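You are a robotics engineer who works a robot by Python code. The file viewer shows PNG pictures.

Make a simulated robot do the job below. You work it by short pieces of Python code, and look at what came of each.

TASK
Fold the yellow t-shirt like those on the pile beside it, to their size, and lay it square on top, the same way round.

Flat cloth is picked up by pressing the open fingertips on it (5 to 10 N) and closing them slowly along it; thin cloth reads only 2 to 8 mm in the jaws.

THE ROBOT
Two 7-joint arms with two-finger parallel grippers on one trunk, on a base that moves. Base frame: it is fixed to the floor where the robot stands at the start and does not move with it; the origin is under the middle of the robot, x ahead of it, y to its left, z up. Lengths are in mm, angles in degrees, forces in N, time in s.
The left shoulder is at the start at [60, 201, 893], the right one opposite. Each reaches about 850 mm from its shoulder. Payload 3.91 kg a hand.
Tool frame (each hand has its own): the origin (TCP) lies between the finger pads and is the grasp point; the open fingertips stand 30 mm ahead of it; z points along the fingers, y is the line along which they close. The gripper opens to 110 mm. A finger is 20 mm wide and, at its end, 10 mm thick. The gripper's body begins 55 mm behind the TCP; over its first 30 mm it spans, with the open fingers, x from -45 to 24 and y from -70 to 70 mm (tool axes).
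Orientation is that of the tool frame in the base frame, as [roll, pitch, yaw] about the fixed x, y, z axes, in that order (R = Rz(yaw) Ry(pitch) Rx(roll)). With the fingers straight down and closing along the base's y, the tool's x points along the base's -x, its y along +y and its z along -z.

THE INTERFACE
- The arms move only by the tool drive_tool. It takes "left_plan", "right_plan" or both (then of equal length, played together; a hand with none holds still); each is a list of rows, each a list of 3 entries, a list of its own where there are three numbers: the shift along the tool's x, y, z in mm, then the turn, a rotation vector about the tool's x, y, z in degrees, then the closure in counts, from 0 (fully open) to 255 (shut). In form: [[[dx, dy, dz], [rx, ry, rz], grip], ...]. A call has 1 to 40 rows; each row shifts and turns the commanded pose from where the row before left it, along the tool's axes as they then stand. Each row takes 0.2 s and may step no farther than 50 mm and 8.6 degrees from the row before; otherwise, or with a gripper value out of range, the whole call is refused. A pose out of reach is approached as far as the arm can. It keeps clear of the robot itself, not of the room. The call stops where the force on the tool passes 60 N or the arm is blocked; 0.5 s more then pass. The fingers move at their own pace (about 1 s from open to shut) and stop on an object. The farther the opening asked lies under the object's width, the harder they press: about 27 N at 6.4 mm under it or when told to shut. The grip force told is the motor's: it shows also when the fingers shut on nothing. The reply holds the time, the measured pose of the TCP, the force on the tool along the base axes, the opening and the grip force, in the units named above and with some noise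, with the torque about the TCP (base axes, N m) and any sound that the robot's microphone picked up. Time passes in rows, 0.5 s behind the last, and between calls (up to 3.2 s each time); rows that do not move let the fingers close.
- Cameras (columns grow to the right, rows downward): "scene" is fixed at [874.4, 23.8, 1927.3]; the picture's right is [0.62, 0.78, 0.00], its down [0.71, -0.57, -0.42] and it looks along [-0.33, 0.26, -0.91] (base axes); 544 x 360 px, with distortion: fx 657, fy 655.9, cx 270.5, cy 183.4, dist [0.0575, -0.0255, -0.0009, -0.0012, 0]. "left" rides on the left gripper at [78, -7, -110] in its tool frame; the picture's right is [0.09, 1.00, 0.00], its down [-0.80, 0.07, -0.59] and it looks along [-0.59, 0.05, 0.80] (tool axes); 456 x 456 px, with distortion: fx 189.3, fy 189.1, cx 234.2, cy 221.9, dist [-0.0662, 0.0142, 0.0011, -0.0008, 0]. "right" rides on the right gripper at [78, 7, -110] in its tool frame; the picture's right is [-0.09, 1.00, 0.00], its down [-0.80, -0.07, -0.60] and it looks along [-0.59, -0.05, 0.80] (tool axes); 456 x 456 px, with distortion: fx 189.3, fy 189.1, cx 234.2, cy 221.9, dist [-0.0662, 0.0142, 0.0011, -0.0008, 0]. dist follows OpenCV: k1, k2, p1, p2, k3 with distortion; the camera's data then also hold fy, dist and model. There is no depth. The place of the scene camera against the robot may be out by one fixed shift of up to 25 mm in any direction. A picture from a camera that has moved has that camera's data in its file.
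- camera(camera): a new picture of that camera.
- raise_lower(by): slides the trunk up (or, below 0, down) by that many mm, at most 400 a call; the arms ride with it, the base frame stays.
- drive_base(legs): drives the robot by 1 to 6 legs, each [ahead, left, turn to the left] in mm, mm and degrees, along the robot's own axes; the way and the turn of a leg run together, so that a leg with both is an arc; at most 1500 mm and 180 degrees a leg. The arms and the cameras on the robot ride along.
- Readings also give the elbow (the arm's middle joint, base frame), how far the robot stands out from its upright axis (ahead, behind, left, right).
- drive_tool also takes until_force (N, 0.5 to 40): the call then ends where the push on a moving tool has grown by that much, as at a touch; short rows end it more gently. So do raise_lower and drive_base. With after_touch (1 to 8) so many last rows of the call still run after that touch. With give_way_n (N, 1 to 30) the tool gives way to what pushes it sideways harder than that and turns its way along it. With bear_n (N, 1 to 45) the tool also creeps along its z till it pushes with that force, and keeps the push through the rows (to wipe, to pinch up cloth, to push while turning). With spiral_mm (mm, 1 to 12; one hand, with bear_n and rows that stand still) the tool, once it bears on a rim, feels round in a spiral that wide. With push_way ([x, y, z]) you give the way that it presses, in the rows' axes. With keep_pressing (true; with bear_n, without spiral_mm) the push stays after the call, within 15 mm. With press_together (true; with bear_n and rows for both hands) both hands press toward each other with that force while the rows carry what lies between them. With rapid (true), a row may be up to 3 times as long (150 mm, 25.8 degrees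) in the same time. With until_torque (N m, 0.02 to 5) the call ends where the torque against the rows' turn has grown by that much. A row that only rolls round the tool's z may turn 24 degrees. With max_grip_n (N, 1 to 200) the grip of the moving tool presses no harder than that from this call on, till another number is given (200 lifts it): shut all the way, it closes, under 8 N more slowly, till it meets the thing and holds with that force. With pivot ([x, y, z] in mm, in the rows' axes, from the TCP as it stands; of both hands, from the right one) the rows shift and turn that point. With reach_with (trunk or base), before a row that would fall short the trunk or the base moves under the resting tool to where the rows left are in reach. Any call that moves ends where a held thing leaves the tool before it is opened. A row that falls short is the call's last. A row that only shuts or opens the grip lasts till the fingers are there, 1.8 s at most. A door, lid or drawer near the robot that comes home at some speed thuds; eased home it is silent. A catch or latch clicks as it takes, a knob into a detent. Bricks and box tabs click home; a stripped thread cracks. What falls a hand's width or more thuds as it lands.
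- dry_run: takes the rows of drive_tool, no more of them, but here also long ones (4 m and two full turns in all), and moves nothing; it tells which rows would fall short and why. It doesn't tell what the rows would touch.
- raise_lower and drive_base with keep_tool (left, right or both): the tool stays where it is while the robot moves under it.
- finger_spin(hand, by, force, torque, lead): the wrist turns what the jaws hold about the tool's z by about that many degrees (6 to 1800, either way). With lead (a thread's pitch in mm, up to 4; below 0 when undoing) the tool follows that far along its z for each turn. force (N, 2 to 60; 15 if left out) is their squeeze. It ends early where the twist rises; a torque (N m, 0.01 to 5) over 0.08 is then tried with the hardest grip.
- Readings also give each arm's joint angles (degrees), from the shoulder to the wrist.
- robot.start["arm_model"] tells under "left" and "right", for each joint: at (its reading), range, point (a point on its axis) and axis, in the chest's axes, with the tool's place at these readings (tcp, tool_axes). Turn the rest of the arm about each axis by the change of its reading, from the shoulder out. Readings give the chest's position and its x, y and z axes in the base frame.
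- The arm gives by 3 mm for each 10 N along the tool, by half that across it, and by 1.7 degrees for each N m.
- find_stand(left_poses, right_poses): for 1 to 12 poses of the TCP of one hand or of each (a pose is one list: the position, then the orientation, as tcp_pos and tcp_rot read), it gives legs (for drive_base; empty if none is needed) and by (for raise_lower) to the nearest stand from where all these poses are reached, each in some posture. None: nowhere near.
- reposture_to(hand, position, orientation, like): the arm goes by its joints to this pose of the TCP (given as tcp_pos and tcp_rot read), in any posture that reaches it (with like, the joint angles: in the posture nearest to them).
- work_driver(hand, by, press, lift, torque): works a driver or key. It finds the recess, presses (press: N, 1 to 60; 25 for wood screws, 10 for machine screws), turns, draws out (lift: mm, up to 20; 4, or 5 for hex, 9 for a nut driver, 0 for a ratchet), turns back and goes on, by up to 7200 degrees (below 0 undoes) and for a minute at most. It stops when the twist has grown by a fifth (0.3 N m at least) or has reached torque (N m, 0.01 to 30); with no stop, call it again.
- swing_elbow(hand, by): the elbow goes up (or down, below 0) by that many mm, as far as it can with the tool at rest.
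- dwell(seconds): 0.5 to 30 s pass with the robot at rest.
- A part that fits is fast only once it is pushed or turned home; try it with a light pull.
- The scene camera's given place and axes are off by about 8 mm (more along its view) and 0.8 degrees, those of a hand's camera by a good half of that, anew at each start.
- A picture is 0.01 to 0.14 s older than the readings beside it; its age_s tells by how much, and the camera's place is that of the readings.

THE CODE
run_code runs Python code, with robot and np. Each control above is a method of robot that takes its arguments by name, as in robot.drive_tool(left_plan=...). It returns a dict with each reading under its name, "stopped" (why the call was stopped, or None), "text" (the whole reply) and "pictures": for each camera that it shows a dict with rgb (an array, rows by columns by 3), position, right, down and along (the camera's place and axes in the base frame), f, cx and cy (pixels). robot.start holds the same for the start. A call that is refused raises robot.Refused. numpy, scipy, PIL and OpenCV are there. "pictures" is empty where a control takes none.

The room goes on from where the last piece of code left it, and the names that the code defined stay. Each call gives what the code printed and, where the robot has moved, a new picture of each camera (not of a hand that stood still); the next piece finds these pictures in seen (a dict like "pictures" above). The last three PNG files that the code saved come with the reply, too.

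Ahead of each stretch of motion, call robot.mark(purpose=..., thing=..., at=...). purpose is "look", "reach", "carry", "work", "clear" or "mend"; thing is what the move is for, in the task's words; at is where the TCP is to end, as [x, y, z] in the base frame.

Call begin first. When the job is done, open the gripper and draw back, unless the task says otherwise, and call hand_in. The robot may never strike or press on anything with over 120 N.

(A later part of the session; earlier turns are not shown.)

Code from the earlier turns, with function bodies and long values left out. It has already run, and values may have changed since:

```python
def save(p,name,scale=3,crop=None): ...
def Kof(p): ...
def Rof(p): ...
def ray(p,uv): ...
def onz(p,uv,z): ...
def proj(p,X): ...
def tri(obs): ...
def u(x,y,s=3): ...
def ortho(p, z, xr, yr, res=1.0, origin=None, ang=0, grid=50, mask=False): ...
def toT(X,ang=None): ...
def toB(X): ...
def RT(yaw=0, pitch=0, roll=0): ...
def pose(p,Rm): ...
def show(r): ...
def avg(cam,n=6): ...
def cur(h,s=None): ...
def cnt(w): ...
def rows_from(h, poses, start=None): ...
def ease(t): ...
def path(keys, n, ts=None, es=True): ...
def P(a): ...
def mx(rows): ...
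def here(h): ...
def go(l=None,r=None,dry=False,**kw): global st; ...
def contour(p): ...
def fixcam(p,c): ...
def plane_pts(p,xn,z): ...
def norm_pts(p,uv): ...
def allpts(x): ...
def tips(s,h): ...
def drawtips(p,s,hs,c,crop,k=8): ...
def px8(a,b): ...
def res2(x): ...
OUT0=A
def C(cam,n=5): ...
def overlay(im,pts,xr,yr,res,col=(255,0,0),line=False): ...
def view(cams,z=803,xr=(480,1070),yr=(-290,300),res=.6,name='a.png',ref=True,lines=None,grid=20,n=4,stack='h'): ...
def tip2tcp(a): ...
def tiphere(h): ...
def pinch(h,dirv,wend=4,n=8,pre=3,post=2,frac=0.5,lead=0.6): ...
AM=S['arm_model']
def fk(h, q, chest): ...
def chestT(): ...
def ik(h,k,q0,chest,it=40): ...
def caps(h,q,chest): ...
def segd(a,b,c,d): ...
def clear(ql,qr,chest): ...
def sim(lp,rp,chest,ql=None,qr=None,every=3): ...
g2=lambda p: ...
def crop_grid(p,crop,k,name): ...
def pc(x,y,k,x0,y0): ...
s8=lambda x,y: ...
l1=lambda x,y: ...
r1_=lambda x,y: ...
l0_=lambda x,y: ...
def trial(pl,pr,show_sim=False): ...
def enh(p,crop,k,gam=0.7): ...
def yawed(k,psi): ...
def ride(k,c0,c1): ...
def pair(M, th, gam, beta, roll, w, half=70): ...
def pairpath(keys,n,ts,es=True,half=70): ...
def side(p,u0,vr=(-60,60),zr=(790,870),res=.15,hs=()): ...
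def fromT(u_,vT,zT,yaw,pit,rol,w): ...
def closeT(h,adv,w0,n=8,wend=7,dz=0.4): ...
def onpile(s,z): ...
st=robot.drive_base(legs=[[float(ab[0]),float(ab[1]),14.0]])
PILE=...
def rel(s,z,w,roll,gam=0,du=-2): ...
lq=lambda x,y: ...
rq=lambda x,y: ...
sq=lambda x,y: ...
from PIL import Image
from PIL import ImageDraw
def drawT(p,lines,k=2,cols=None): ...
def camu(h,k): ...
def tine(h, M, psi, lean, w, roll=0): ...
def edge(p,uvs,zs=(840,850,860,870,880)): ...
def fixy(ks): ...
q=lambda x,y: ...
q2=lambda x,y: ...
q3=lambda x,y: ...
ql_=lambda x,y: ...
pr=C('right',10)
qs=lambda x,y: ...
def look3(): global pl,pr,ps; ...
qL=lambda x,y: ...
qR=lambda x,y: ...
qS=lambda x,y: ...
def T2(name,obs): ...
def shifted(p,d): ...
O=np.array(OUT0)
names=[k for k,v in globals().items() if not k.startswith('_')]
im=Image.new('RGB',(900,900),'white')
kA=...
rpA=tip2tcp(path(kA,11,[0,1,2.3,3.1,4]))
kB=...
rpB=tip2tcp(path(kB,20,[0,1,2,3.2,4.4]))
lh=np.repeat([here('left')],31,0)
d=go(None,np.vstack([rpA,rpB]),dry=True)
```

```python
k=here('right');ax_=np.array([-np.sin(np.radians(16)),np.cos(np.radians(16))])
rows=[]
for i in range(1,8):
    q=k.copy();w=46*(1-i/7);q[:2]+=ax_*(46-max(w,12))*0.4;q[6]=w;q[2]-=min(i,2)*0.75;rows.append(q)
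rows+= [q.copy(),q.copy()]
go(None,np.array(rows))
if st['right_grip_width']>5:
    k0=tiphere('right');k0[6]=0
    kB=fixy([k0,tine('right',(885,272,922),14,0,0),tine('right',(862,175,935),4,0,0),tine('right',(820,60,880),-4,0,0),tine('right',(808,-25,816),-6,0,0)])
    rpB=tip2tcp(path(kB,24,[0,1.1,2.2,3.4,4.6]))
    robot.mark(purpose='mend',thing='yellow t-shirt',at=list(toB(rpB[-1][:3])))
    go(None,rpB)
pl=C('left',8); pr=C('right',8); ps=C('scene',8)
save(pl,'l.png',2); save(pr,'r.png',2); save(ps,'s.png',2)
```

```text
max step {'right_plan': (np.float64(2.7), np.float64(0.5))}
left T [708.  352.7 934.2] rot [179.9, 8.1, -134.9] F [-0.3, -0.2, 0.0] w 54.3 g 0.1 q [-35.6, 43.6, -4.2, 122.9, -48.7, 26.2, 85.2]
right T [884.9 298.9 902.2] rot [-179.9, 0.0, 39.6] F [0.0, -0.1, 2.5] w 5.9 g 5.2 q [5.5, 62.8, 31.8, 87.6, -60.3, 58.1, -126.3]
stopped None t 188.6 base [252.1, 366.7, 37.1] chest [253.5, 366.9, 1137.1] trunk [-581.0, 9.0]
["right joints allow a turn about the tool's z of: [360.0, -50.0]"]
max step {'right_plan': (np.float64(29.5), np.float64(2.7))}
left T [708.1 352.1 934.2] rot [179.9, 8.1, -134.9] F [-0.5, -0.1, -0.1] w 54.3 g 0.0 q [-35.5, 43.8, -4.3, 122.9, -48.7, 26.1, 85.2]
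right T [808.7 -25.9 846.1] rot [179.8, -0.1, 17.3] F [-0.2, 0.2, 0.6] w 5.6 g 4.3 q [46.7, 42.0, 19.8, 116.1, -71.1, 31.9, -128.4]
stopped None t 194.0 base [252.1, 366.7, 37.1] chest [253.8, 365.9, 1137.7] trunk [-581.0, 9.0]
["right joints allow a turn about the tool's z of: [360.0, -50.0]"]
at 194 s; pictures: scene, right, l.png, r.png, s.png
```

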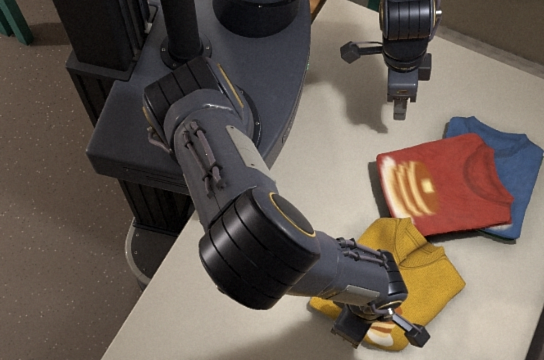

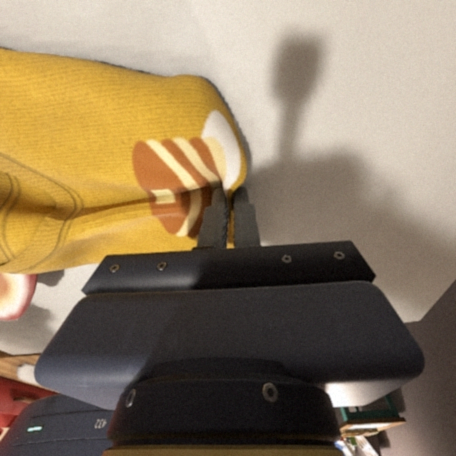

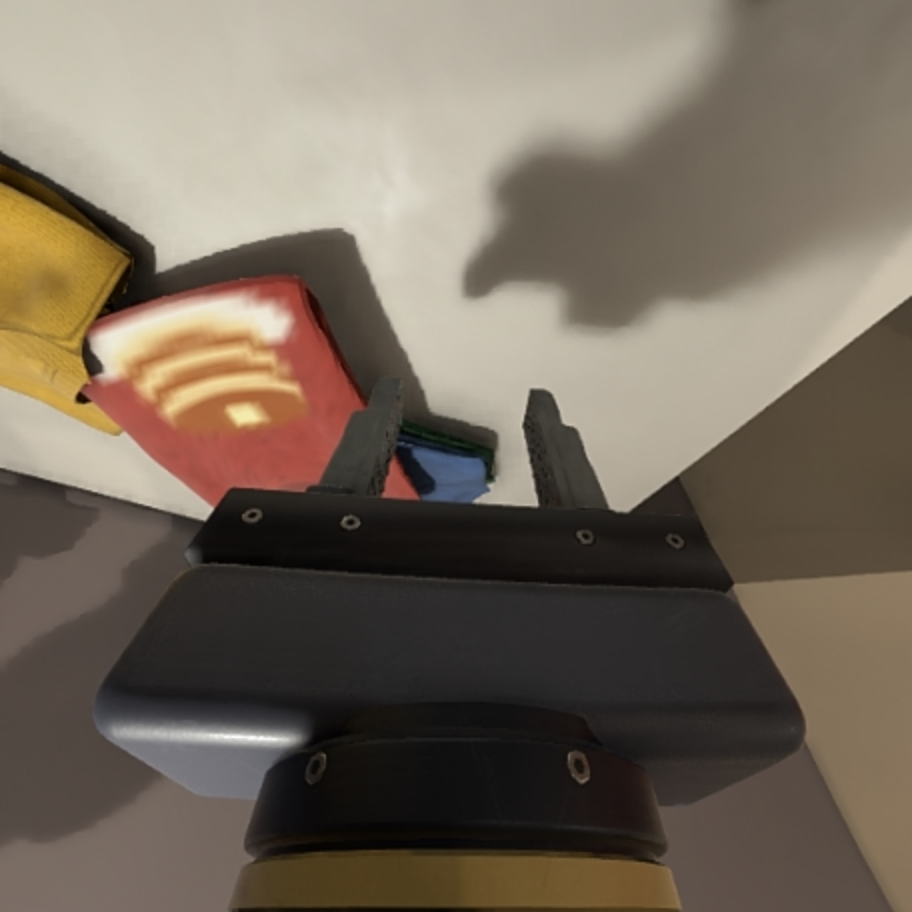

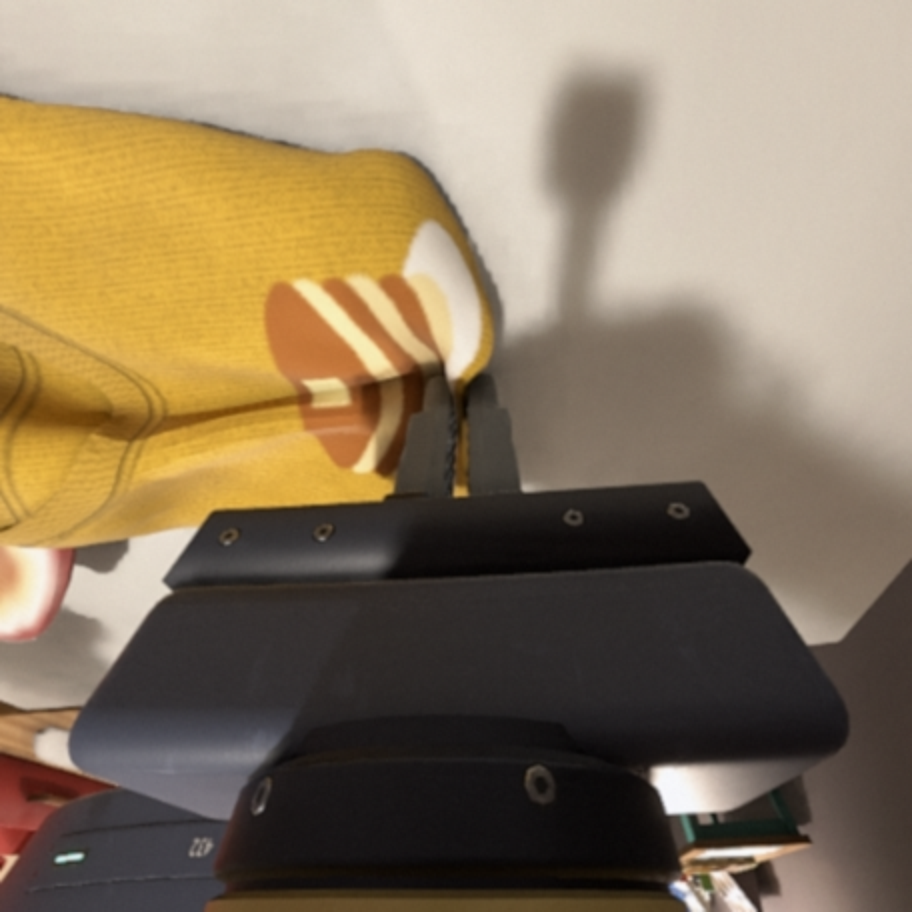

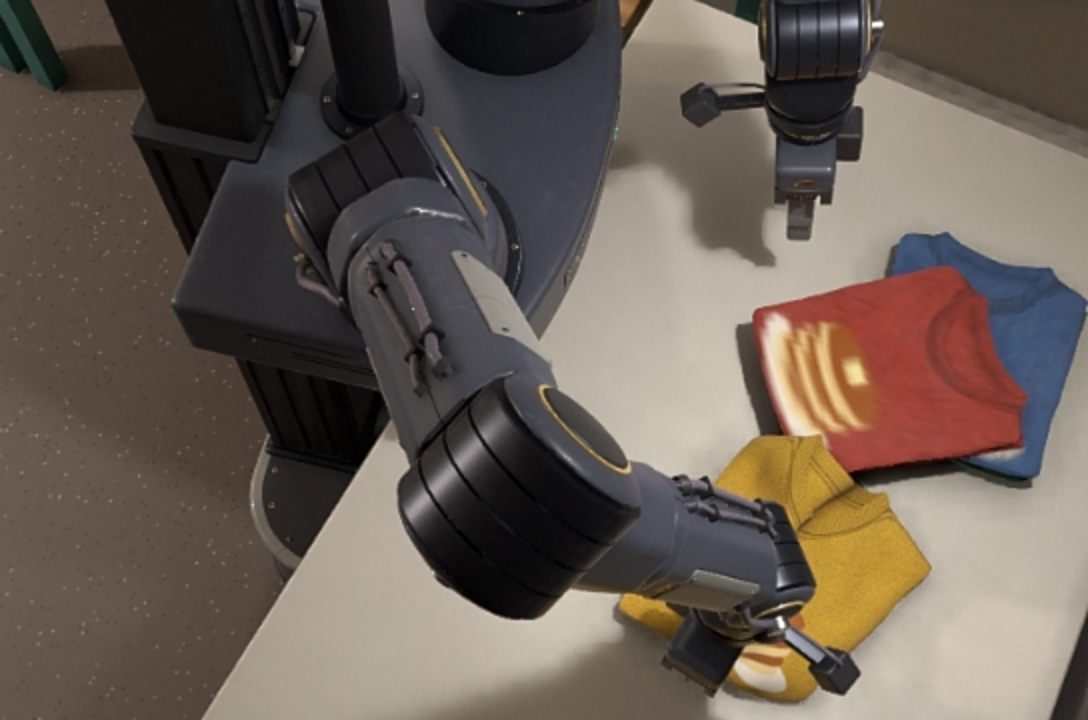

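```python
PLa,PRa,PSa=pl,pr,ps
Image.fromarray(enh(ps,(330,100,544,290),6,0.8)).save('s.png')
Image.fromarray(enh(pl,(0,90,270,270),5,0.7)).save('l.png')
view([ps,pl],z=845,xr=(680,1030),yr=(120,480),res=0.45,name='a.png',ref=False,lines=[PILE])
```

```text
at 194 s; pictures: s.png, l.png, a.png
```

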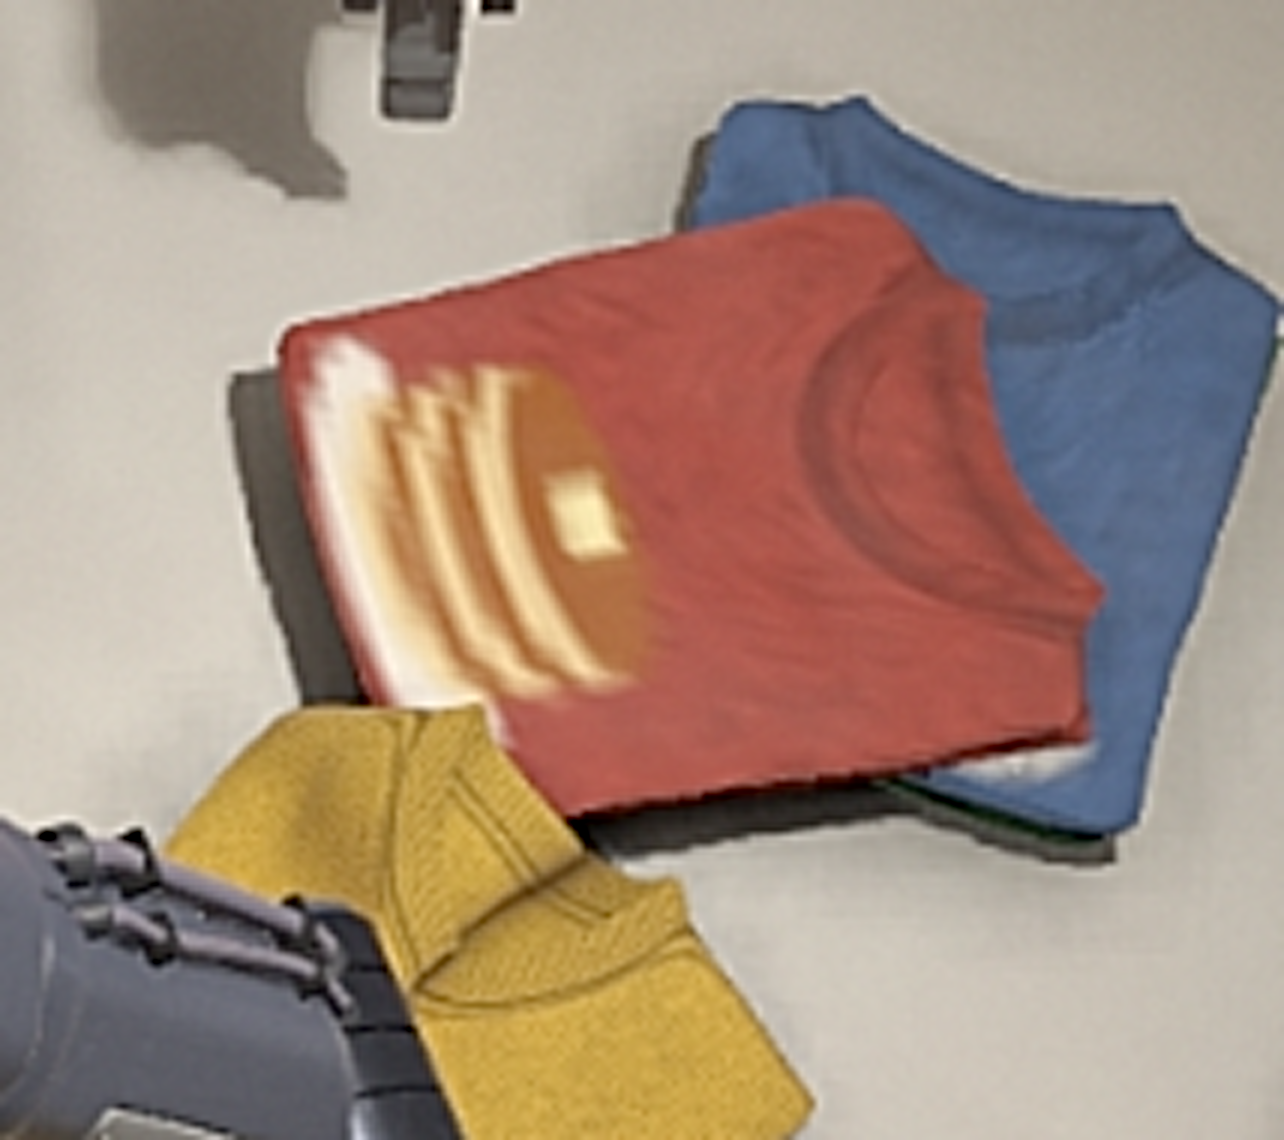

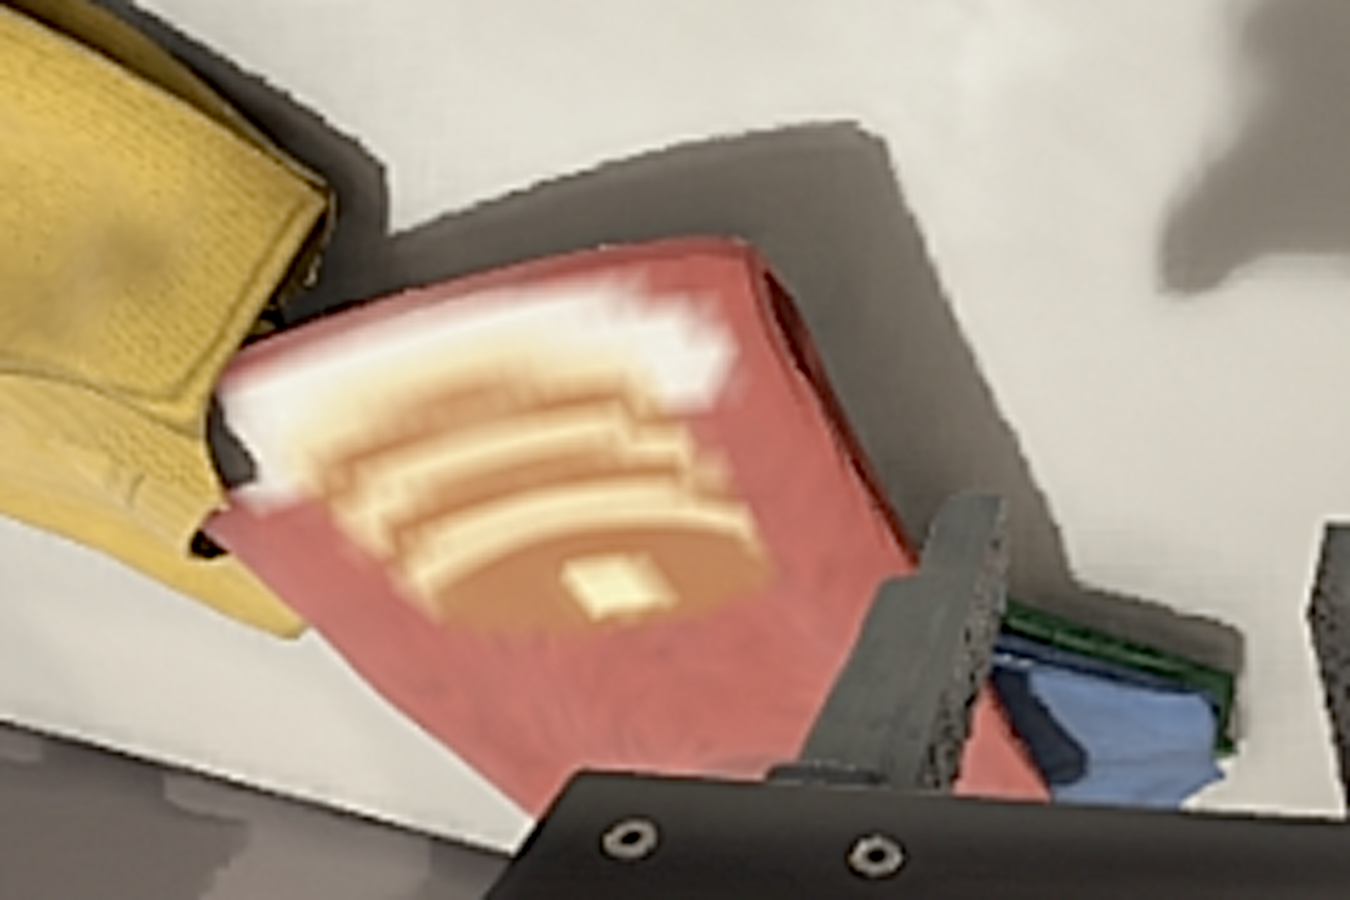

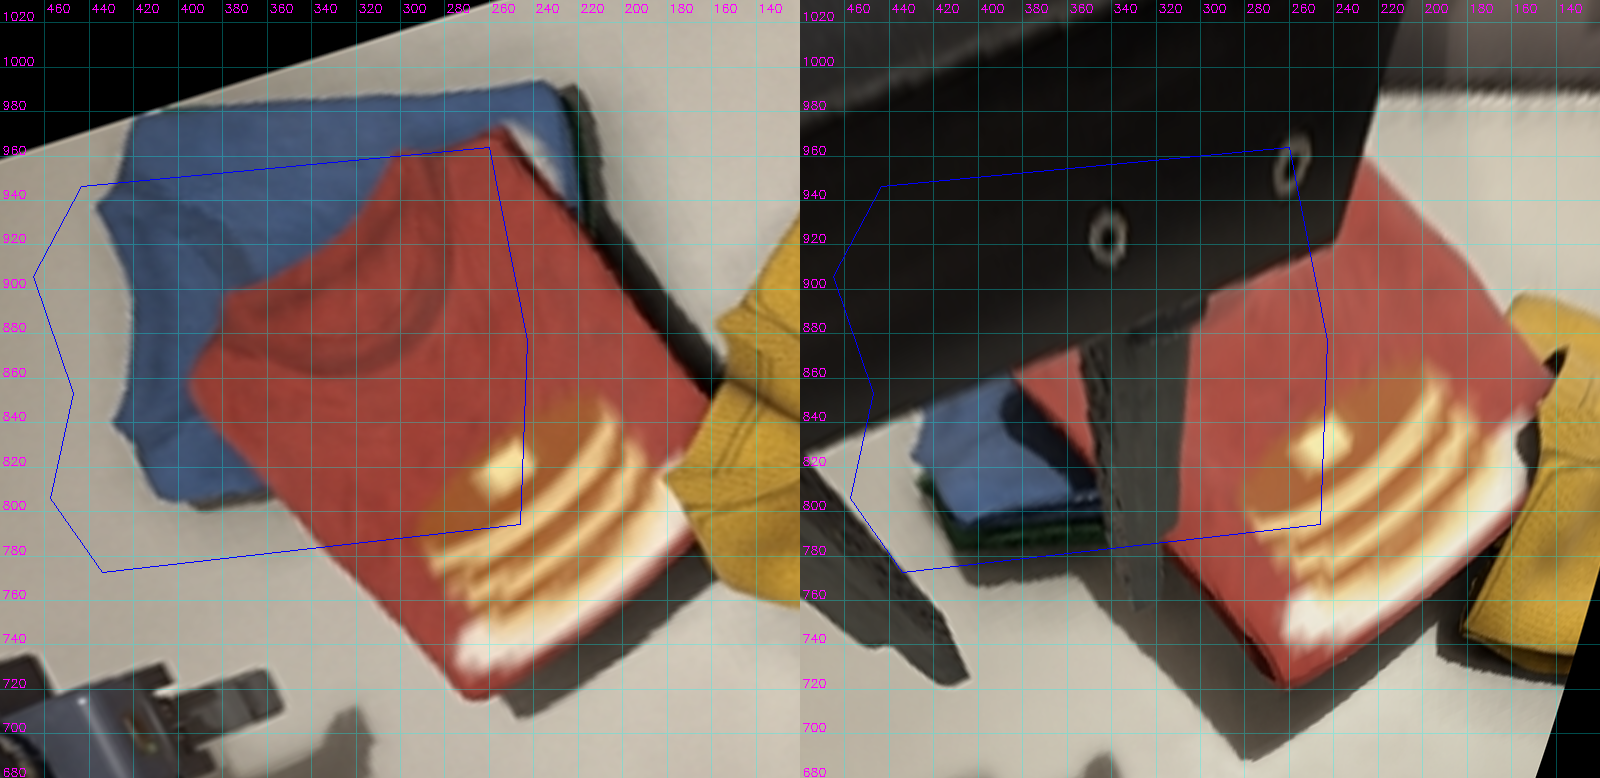

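```python
qs6=lambda x,y:pc(x,y,6,330,100); ql5=lambda x,y:pc(x,y,5,0,90)
T2('butter',[(ps,qs6(586,514)),(pl,ql5(618,585))])
T2('near fold corner',[(ps,qs6(287,330)),(pl,ql5(748,245))])
T2('plate near end',[(ps,qs6(345,338)),(pl,ql5(735,345))])
T2('pancake near',[(ps,qs6(535,372)),(pl,ql5(775,568))])
T2('yellow near tip',[(ps,qs6(483,705)),(pl,ql5(213,400))])
T2('blue near tip',[(ps,qs6(862,97)),(pl,ql5(1222,775))])
P0s=C('scene',1); P0s=dict(P0s); P0s['rgb']=robot.start['pictures']['scene']['rgb']
Image.fromarray(enh(P0s,(390,80,544,240),7,0.8)).save('s.png')
print('red now');edge(ps,[qs6(586,514),qs6(287,330),qs6(875,200),qs6(983,295),qs6(1104,595),qs6(1088,732)],zs=(850,855,860))
print('blue now');edge(ps,[qs6(733,102),qs6(862,97),qs6(1172,205),qs6(1282,315),qs6(1138,825)],zs=(830,835))
```

```text
butter [819. 249. 854.] [0.1, 0.1]
near fold corner [716. 264. 853.] [0.2, 0.2]
plate near end [733. 267. 860.] [0.6, 0.6]
pancake near [788. 284. 859.] [1.6, 1.6]
yellow near tip [808. 167. 860.] [10.1, 10.1]
blue near tip [840. 439. 830.] [0.6, 0.6]
red now
(427.25, 185.25) [(819, 251), (819, 248), (819, 245)]
(377.4166666666667, 154.58333333333334) [(716, 266), (716, 263), (717, 260)]
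(475.41666666666663, 132.91666666666666) [(856, 392), (856, 389), (856, 386)]
(493.41666666666663, 148.75) [(897, 376), (896, 373), (896, 370)]
(513.5833333333334, 198.75) [(962, 297), (961, 294), (960, 291)]
(510.91666666666663, 221.58333333333331) [(972, 254), (971, 251), (970, 248)]
blue now
(451.75, 116.58333333333333) [(805, 419), (805, 416)]
(473.25, 115.75) [(841, 440), (840, 436)]
(524.9166666666666, 133.75) [(939, 448), (939, 444)]
(543.25, 152.08333333333334) [(982, 426), (981, 422)]
(519.25, 237.08333333333334) [(997, 244), (996, 241)]
at 194 s; pictures: s.png
```

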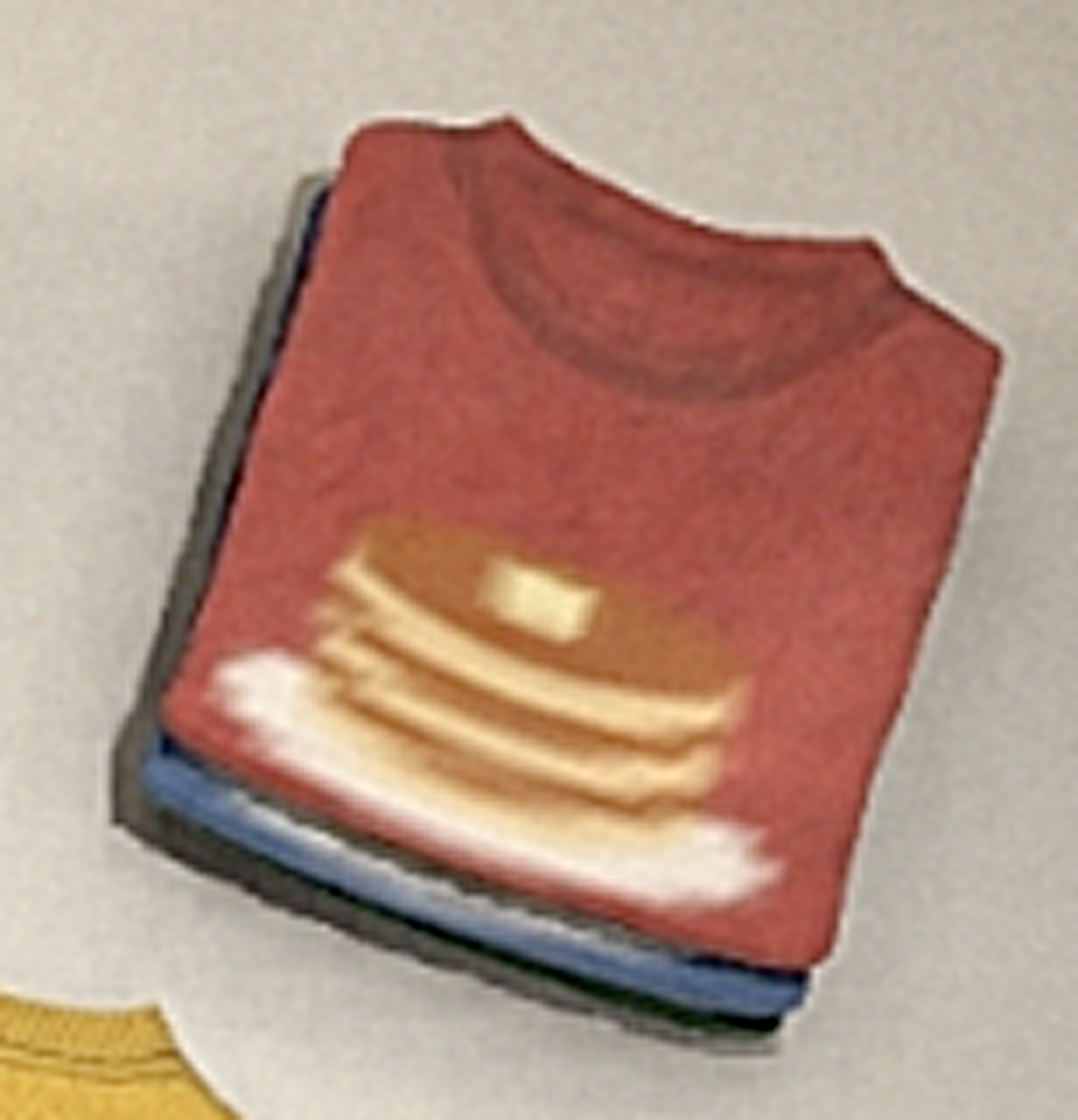

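```python
q7=lambda x,y:pc(x,y,7,390,80)
Z=[855,853,852,852,852,852,853]
RED0=np.array([toT(onz(P0s,q7(*p),z))[:2] for p,z in zip([(541,601),(163,712),(355,128),(510,115),(873,238),(1003,350),(828,962)],Z)])
print(RED0.round())
def fit(A,B):
    a,b=A.mean(0),B.mean(0);H=(A-a).T@(B-b);th=np.arctan2(H[0,1]-H[1,0],H[0,0]+H[1,1]);Rm=np.array([[np.cos(th),-np.sin(th)],[np.sin(th),np.cos(th)]])
    return np.degrees(th),Rm,b-Rm@a,np.linalg.norm((A-a)@Rm.T+b-B,axis=1).round(1)
REDn=np.array([toT(onz(ps,qs6(*p),z))[:2] for p,z in zip([(586,514),(287,330),(875,200),(983,295),(1104,595),(1088,732)],Z)])
th,Rm,tt,e=fit(RED0[:6],REDn);print(th,e)
CEN0=np.array([869,345.]);print('centre now',Rm@CEN0+tt,'far fold corner',Rm@RED0[6]+tt)
print('blue first');edge(P0s,[q7(143,775),q7(803,1000)],zs=(833,))
BLn=np.array([toT(onz(ps,qs6(*p),832))[:2] for p in [(733,102),(862,97),(1172,205),(1282,315),(1138,825)]])
th2,Rm2,tt2,e=fit(RED0[2:],BLn);print('blue vs red0',th2,e,Rm2@CEN0+tt2-CEN0)
G0=CEN0+35*np.array([-np.sin(np.radians(5.3)),np.cos(np.radians(5.3))])
Gn=Rm@G0+tt;Gt=Rm2@G0+tt2;print(G0,Gn,Gt)
```

```text
[[866. 318.]
 [793. 245.]
 [771. 432.]
 [806. 456.]
 [905. 464.]
 [946. 447.]
 [964. 258.]]
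-55.31076860899273 [1.6 0.4 2.1 1.  1.8 2.2]
centre now [841.91993914 259.67470161] far fold corner [824.1959147  131.95700087]
blue first
(410.0, 190.28571428571428) [(796, 236)]
(504.2857142857143, 222.42857142857142) [(965, 256)]
blue vs red0 -0.6491208486744786 [1.6 0.7 0.7 4.3 3.4] [ 33.21617399 -17.47754109]
[865.76702944 379.85036444] [868.73572254 282.16722838] [899.37823256 362.4072133 ]
at 194 s; pictures: none, as the robot has not moved
```

```python
kA=fixy([tiphere('left'),tine('left',(790,320,915),31,4,70),tine('left',(864,285,890),39,0,80),tine('left',(869,282,866),40,0,80)])
lpA=tip2tcp(path(kA,11,[0,1,2,2.6]))
kT=[tine('left',(869,282,856),40,0,80),tine('left',(899,365,856),94.7,0,80)]
lpT=tip2tcp(path(kT,14))
rh=np.repeat([here('right')],25,0)
sim(np.vstack([lpA,lpT]),rh,chestT(),every=4)
d=robot.dry_run(left_plan=rows_from('left',P(np.vstack([lpA,lpT]))));print(d['text'])
if 'every row' in d['text']:
    robot.mark(purpose='mend',thing='pile',at=list(toB(lpA[-1][:3])))
    go(lpA,None)
    go(np.repeat([lpA[-1]],5,0),None,bear_n=10,keep_pressing=True)
    print(tiphere('left').round(1),toT(st['left_wrist_torque']).round(2))
    pl=C('left',8); ps=C('scene',8)
    save(pl,'l.png',2); save(ps,'s.png',2)
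```

```text
0 err 0 0 (229, 'wrist', 'upper') [-34  44  -2 120 -46  29  83] [  47   42   20  116  -71   32 -129]
4 err 0 0 (199, 'body', 'body') [-28  53   4  98 -35  43  78] [  47   42   20  116  -71   32 -129]
8 err 0 0 (170, 'cam', 'body') [-26  66   6  77 -30  51  77] [  47   42   20  116  -71   32 -129]
12 err 0 0 (163, 'cam', 'body') [-26  69   4  76 -29  48  81] [  47   42   20  116  -71   32 -129]
16 err 0 0 (177, 'cam', 'body') [-25  68   0  76 -25  48  93] [  47   42   20  116  -71   32 -129]
20 err 0 0 (206, 'cam', 'body') [-24  68  -4  75 -20  47 106] [  47   42   20  116  -71   32 -129]
24 err 0 0 (230, 'cam', 'body') [-24  68  -7  74 -17  47 114] [  47   42   20  116  -71   32 -129]
every row is in reach
max step {'left_plan': (np.float64(32.4), np.float64(3.4))}
left T [868.8 282.  896.6] rot [-179.8, -0.1, -116.6] F [-0.2, -0.3, 0.2] w 79.2 g 0.0 q [-27.2, 67.7, 4.3, 77.2, -28.7, 48.8, 77.0]
right T [808.4 -25.9 846.5] rot [179.8, -0.1, 17.3] F [-0.2, 0.3, 0.6] w 5.6 g 4.2 q [46.6, 41.8, 19.8, 116.3, -71.2, 31.8, -128.2]
stopped None t 196.6 base [252.1, 366.7, 37.1] chest [254.4, 366.0, 1137.7] trunk [-581.0, 9.0]
["left joints allow a turn about the tool's z of: [270.0, -140.0]"]
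max step {'left_plan': (np.float64(0.6), np.float64(0.2))}
left T [869.3 281.4 888.5] rot [180.0, 0.0, -116.7] F [-1.8, 0.6, 8.2] w 79.2 g 0.0 q [-27.2, 68.9, 3.9, 76.5, -28.8, 48.4, 77.0]
right T [808.2 -25.8 846.5] rot [179.8, -0.1, 17.3] F [-0.1, 0.4, 0.6] w 5.6 g 4.7 q [46.6, 41.9, 19.8, 116.2, -71.2, 31.8, -128.2]
stopped None t 197.8 base [252.0, 366.7, 37.1] chest [253.9, 365.8, 1137.7] trunk [-581.0, 9.0]
["left joints allow a turn about the tool's z of: [270.0, -140.0]"]
[869.3 281.4 858.5  40.    0.    0.   80. ] [ 0.07  0.02 -0.04]
at 198 s; pictures: scene, left, l.png, s.png
```

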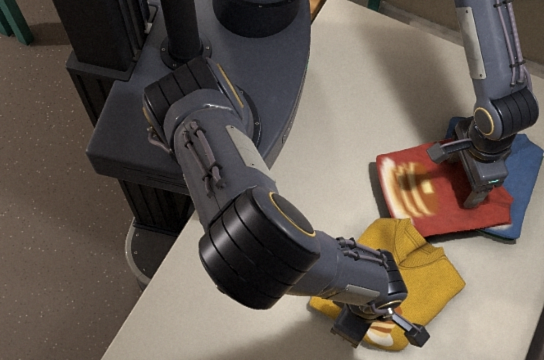

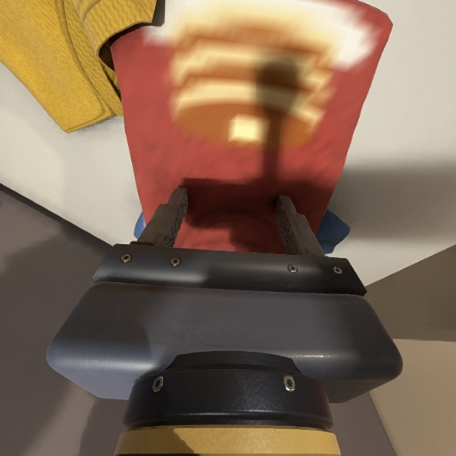

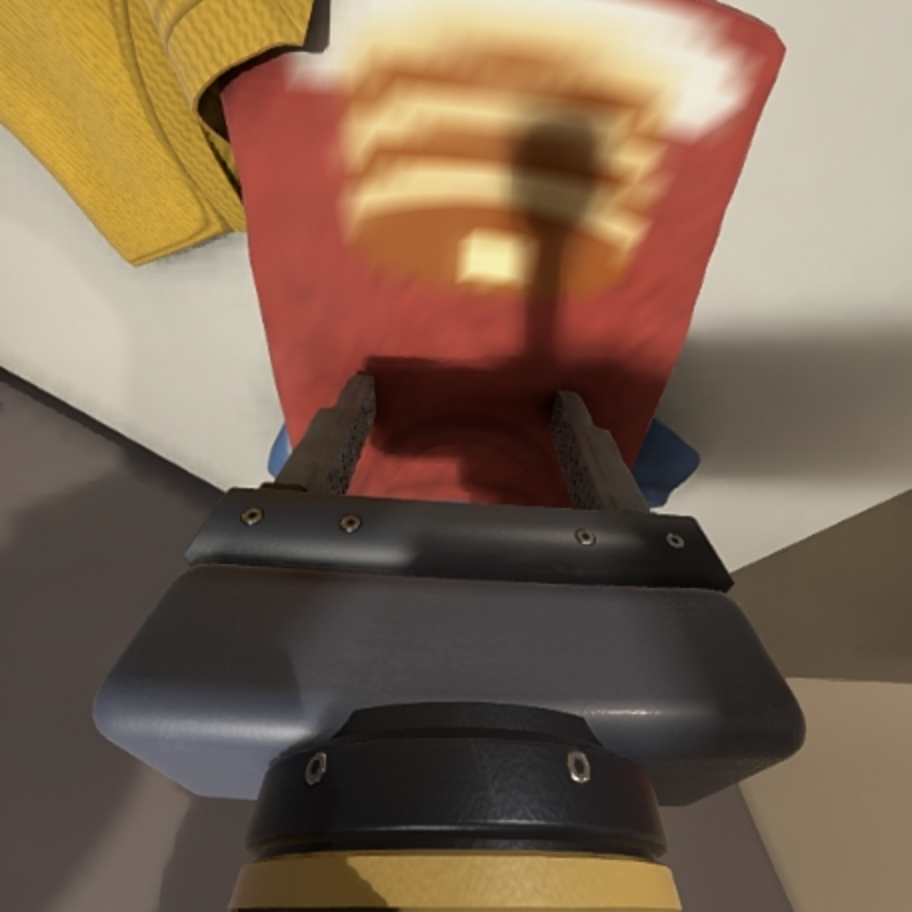

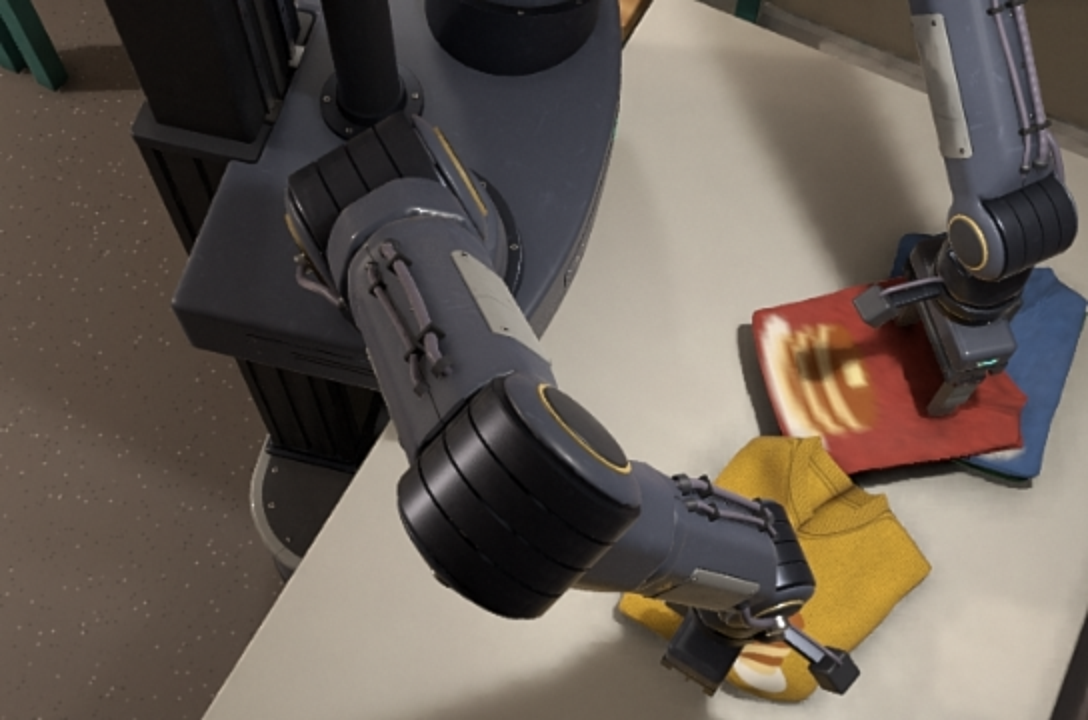

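```python
k0=tiphere('right');k0[6]=0
kB=fixy([k0,tine('right',(810,-75,814),-4,0,0),tine('right',(810,-88,812),-3,0,0)])
r1=tip2tcp(path(kB,7,[0,5,6.5]))
k1=kB[-1]
r2=tip2tcp(path(fixy([k1,tine('right',(810,-96,813),-3,0,45),tine('right',(812,-92,850),-3,0,60),tine('right',(840,-40,930),0,3,70)]),11,[0,4,7,11],es=False))
robot.mark(purpose='mend',thing='yellow t-shirt',at=list(toB(r1[-1][:3])))
go(None,np.vstack([r1,r2]))
k0=here('left');k0[6]=80;k1=k0.copy();k1[:2]=(899,365);k1[3]=94.7
lpT=path([k0,k1],18)
robot.mark(purpose='mend',thing='pile',at=list(toB(k1[:3])))
go(np.vstack([[k0],lpT[:9]]),None,bear_n=12,keep_pressing=True)
print(tiphere('left').round(1),toT(st['left_wrist_torque']).round(2))
pl=C('left',8); pr=C('right',8); ps=C('scene',8)
save(pl,'l.png',2); save(pr,'r.png',2); save(ps,'s.png',2)
```

```text
max step {'right_plan': (np.float64(31.4), np.float64(1.6))}
left T [869.4 281.3 887.3] rot [-180.0, 0.0, -116.6] F [-1.3, -0.2, 9.9] w 79.0 g 0.0 q [-27.2, 69.1, 3.9, 76.5, -28.8, 48.3, 77.0]
right T [838.  -40.3 959.6] rot [-179.9, -2.9, 23.1] F [-0.2, -0.1, -0.1] w 68.6 g 0.1 q [54.3, 26.6, 34.5, 113.4, -50.2, 43.9, -153.4]
stopped None t 201.9 base [252.1, 366.7, 37.1] chest [253.7, 365.7, 1137.7] trunk [-581.0, 9.0]
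["right joints allow a turn about the tool's z of: [360.0, -30.0]"]
max step {'left_plan': (np.float64(6.4), np.float64(3.9))}
left T [884.6 321.9 887. ] rot [-179.9, -0.3, -89.7] F [-1.0, -3.1, 13.2] w 79.2 g 0.0 q [-26.0, 68.0, -2.3, 75.5, -21.5, 47.2, 94.3]
right T [837.8 -40.4 959.8] rot [-179.8, -2.9, 23.1] F [-0.4, -0.1, 0.1] w 68.6 g 0.2 q [54.3, 26.5, 34.5, 113.4, -50.1, 43.9, -153.5]
stopped None t 204.3 base [252.1, 366.7, 37.1] chest [253.7, 365.3, 1137.7] trunk [-581.0, 9.0]
["left joints allow a turn about the tool's z of: [290.0, -120.0]"]
[884.6 321.9 857.   67.4   0.    0.   80. ] [ 0.03  0.05 -0.11]
at 204 s; pictures: scene, right, left, l.png, r.png, s.png
```

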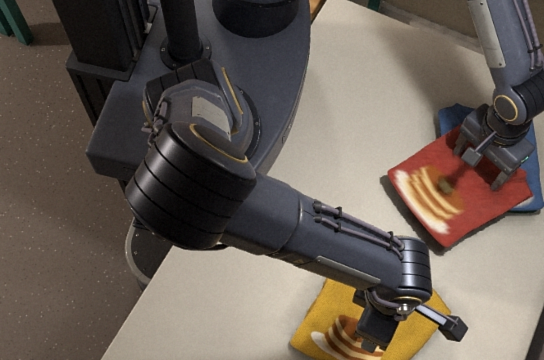

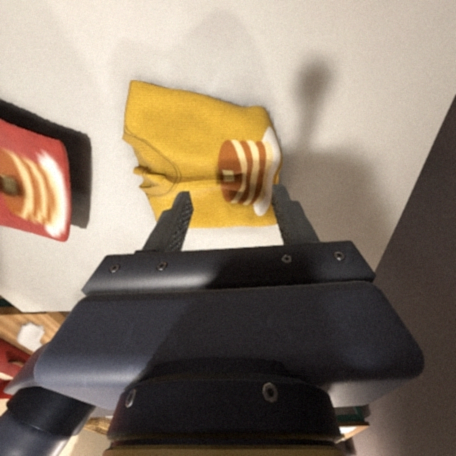

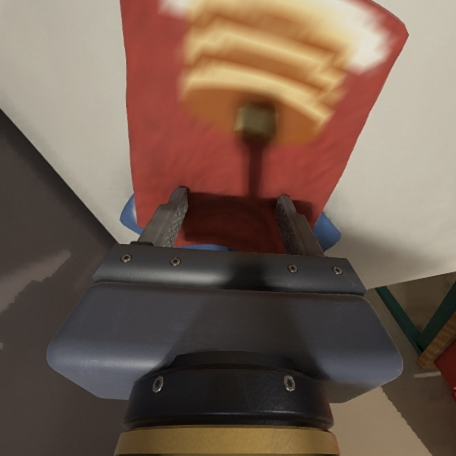

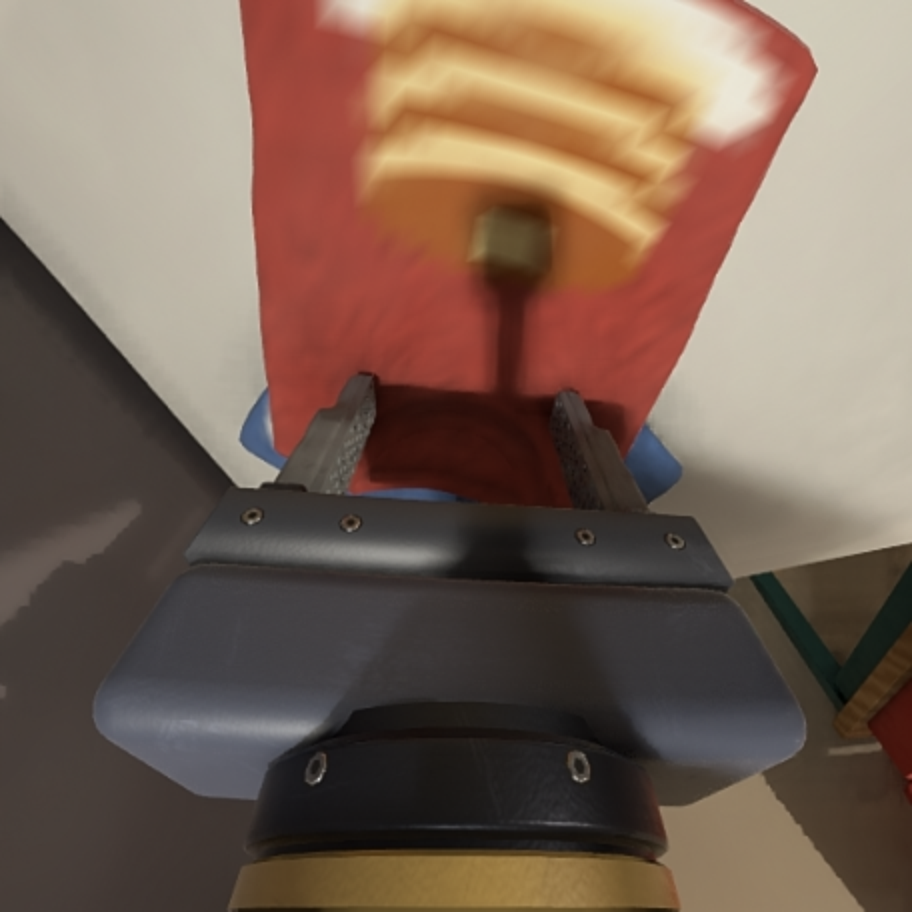

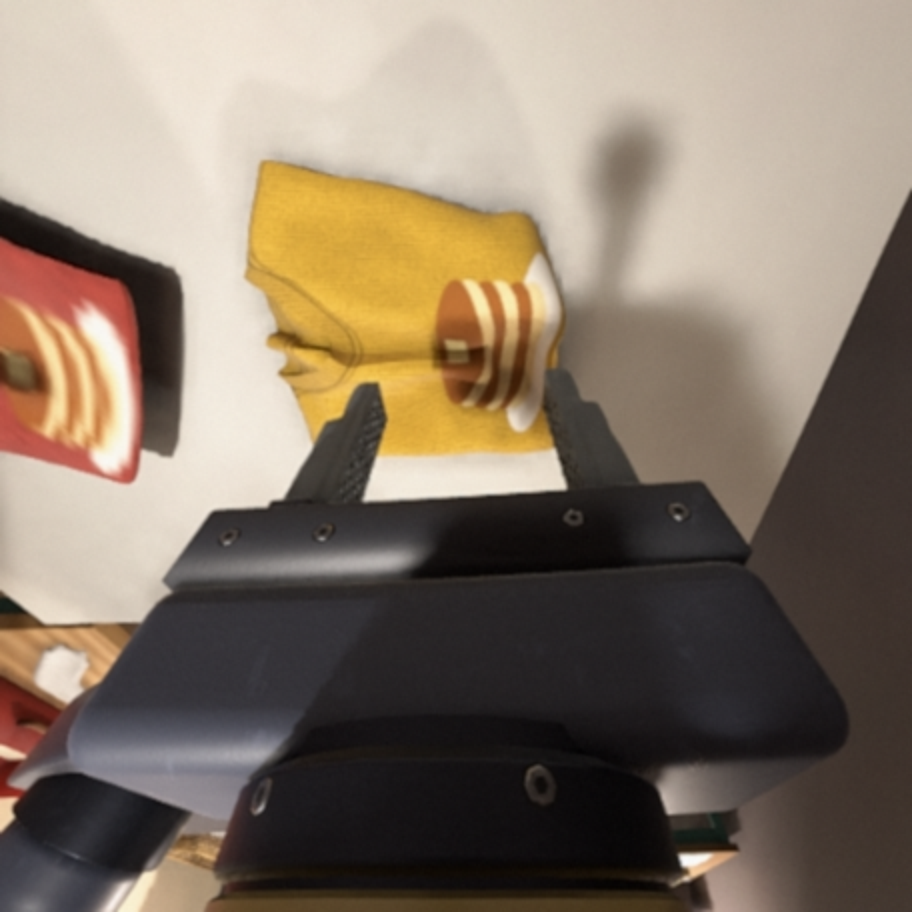

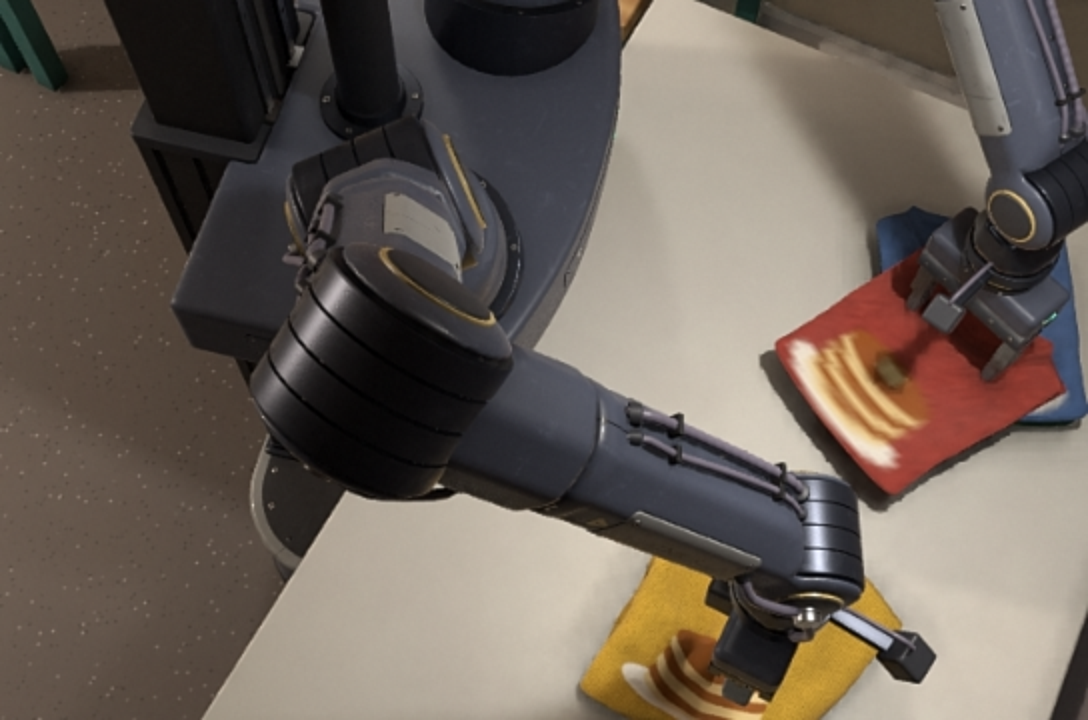

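```python
PLb,PRb,PSb=pl,pr,ps
Image.fromarray(enh(ps,(370,80,544,265),6,0.75)).save('s.png')
Image.fromarray(enh(pl,(90,160,370,280),5,0.55)).save('l.png')
view([ps],z=845,xr=(700,1040),yr=(120,520),res=0.4,name='a.png',ref=False,lines=[PILE])
```

```text
at 204 s; pictures: s.png, l.png, a.png
```

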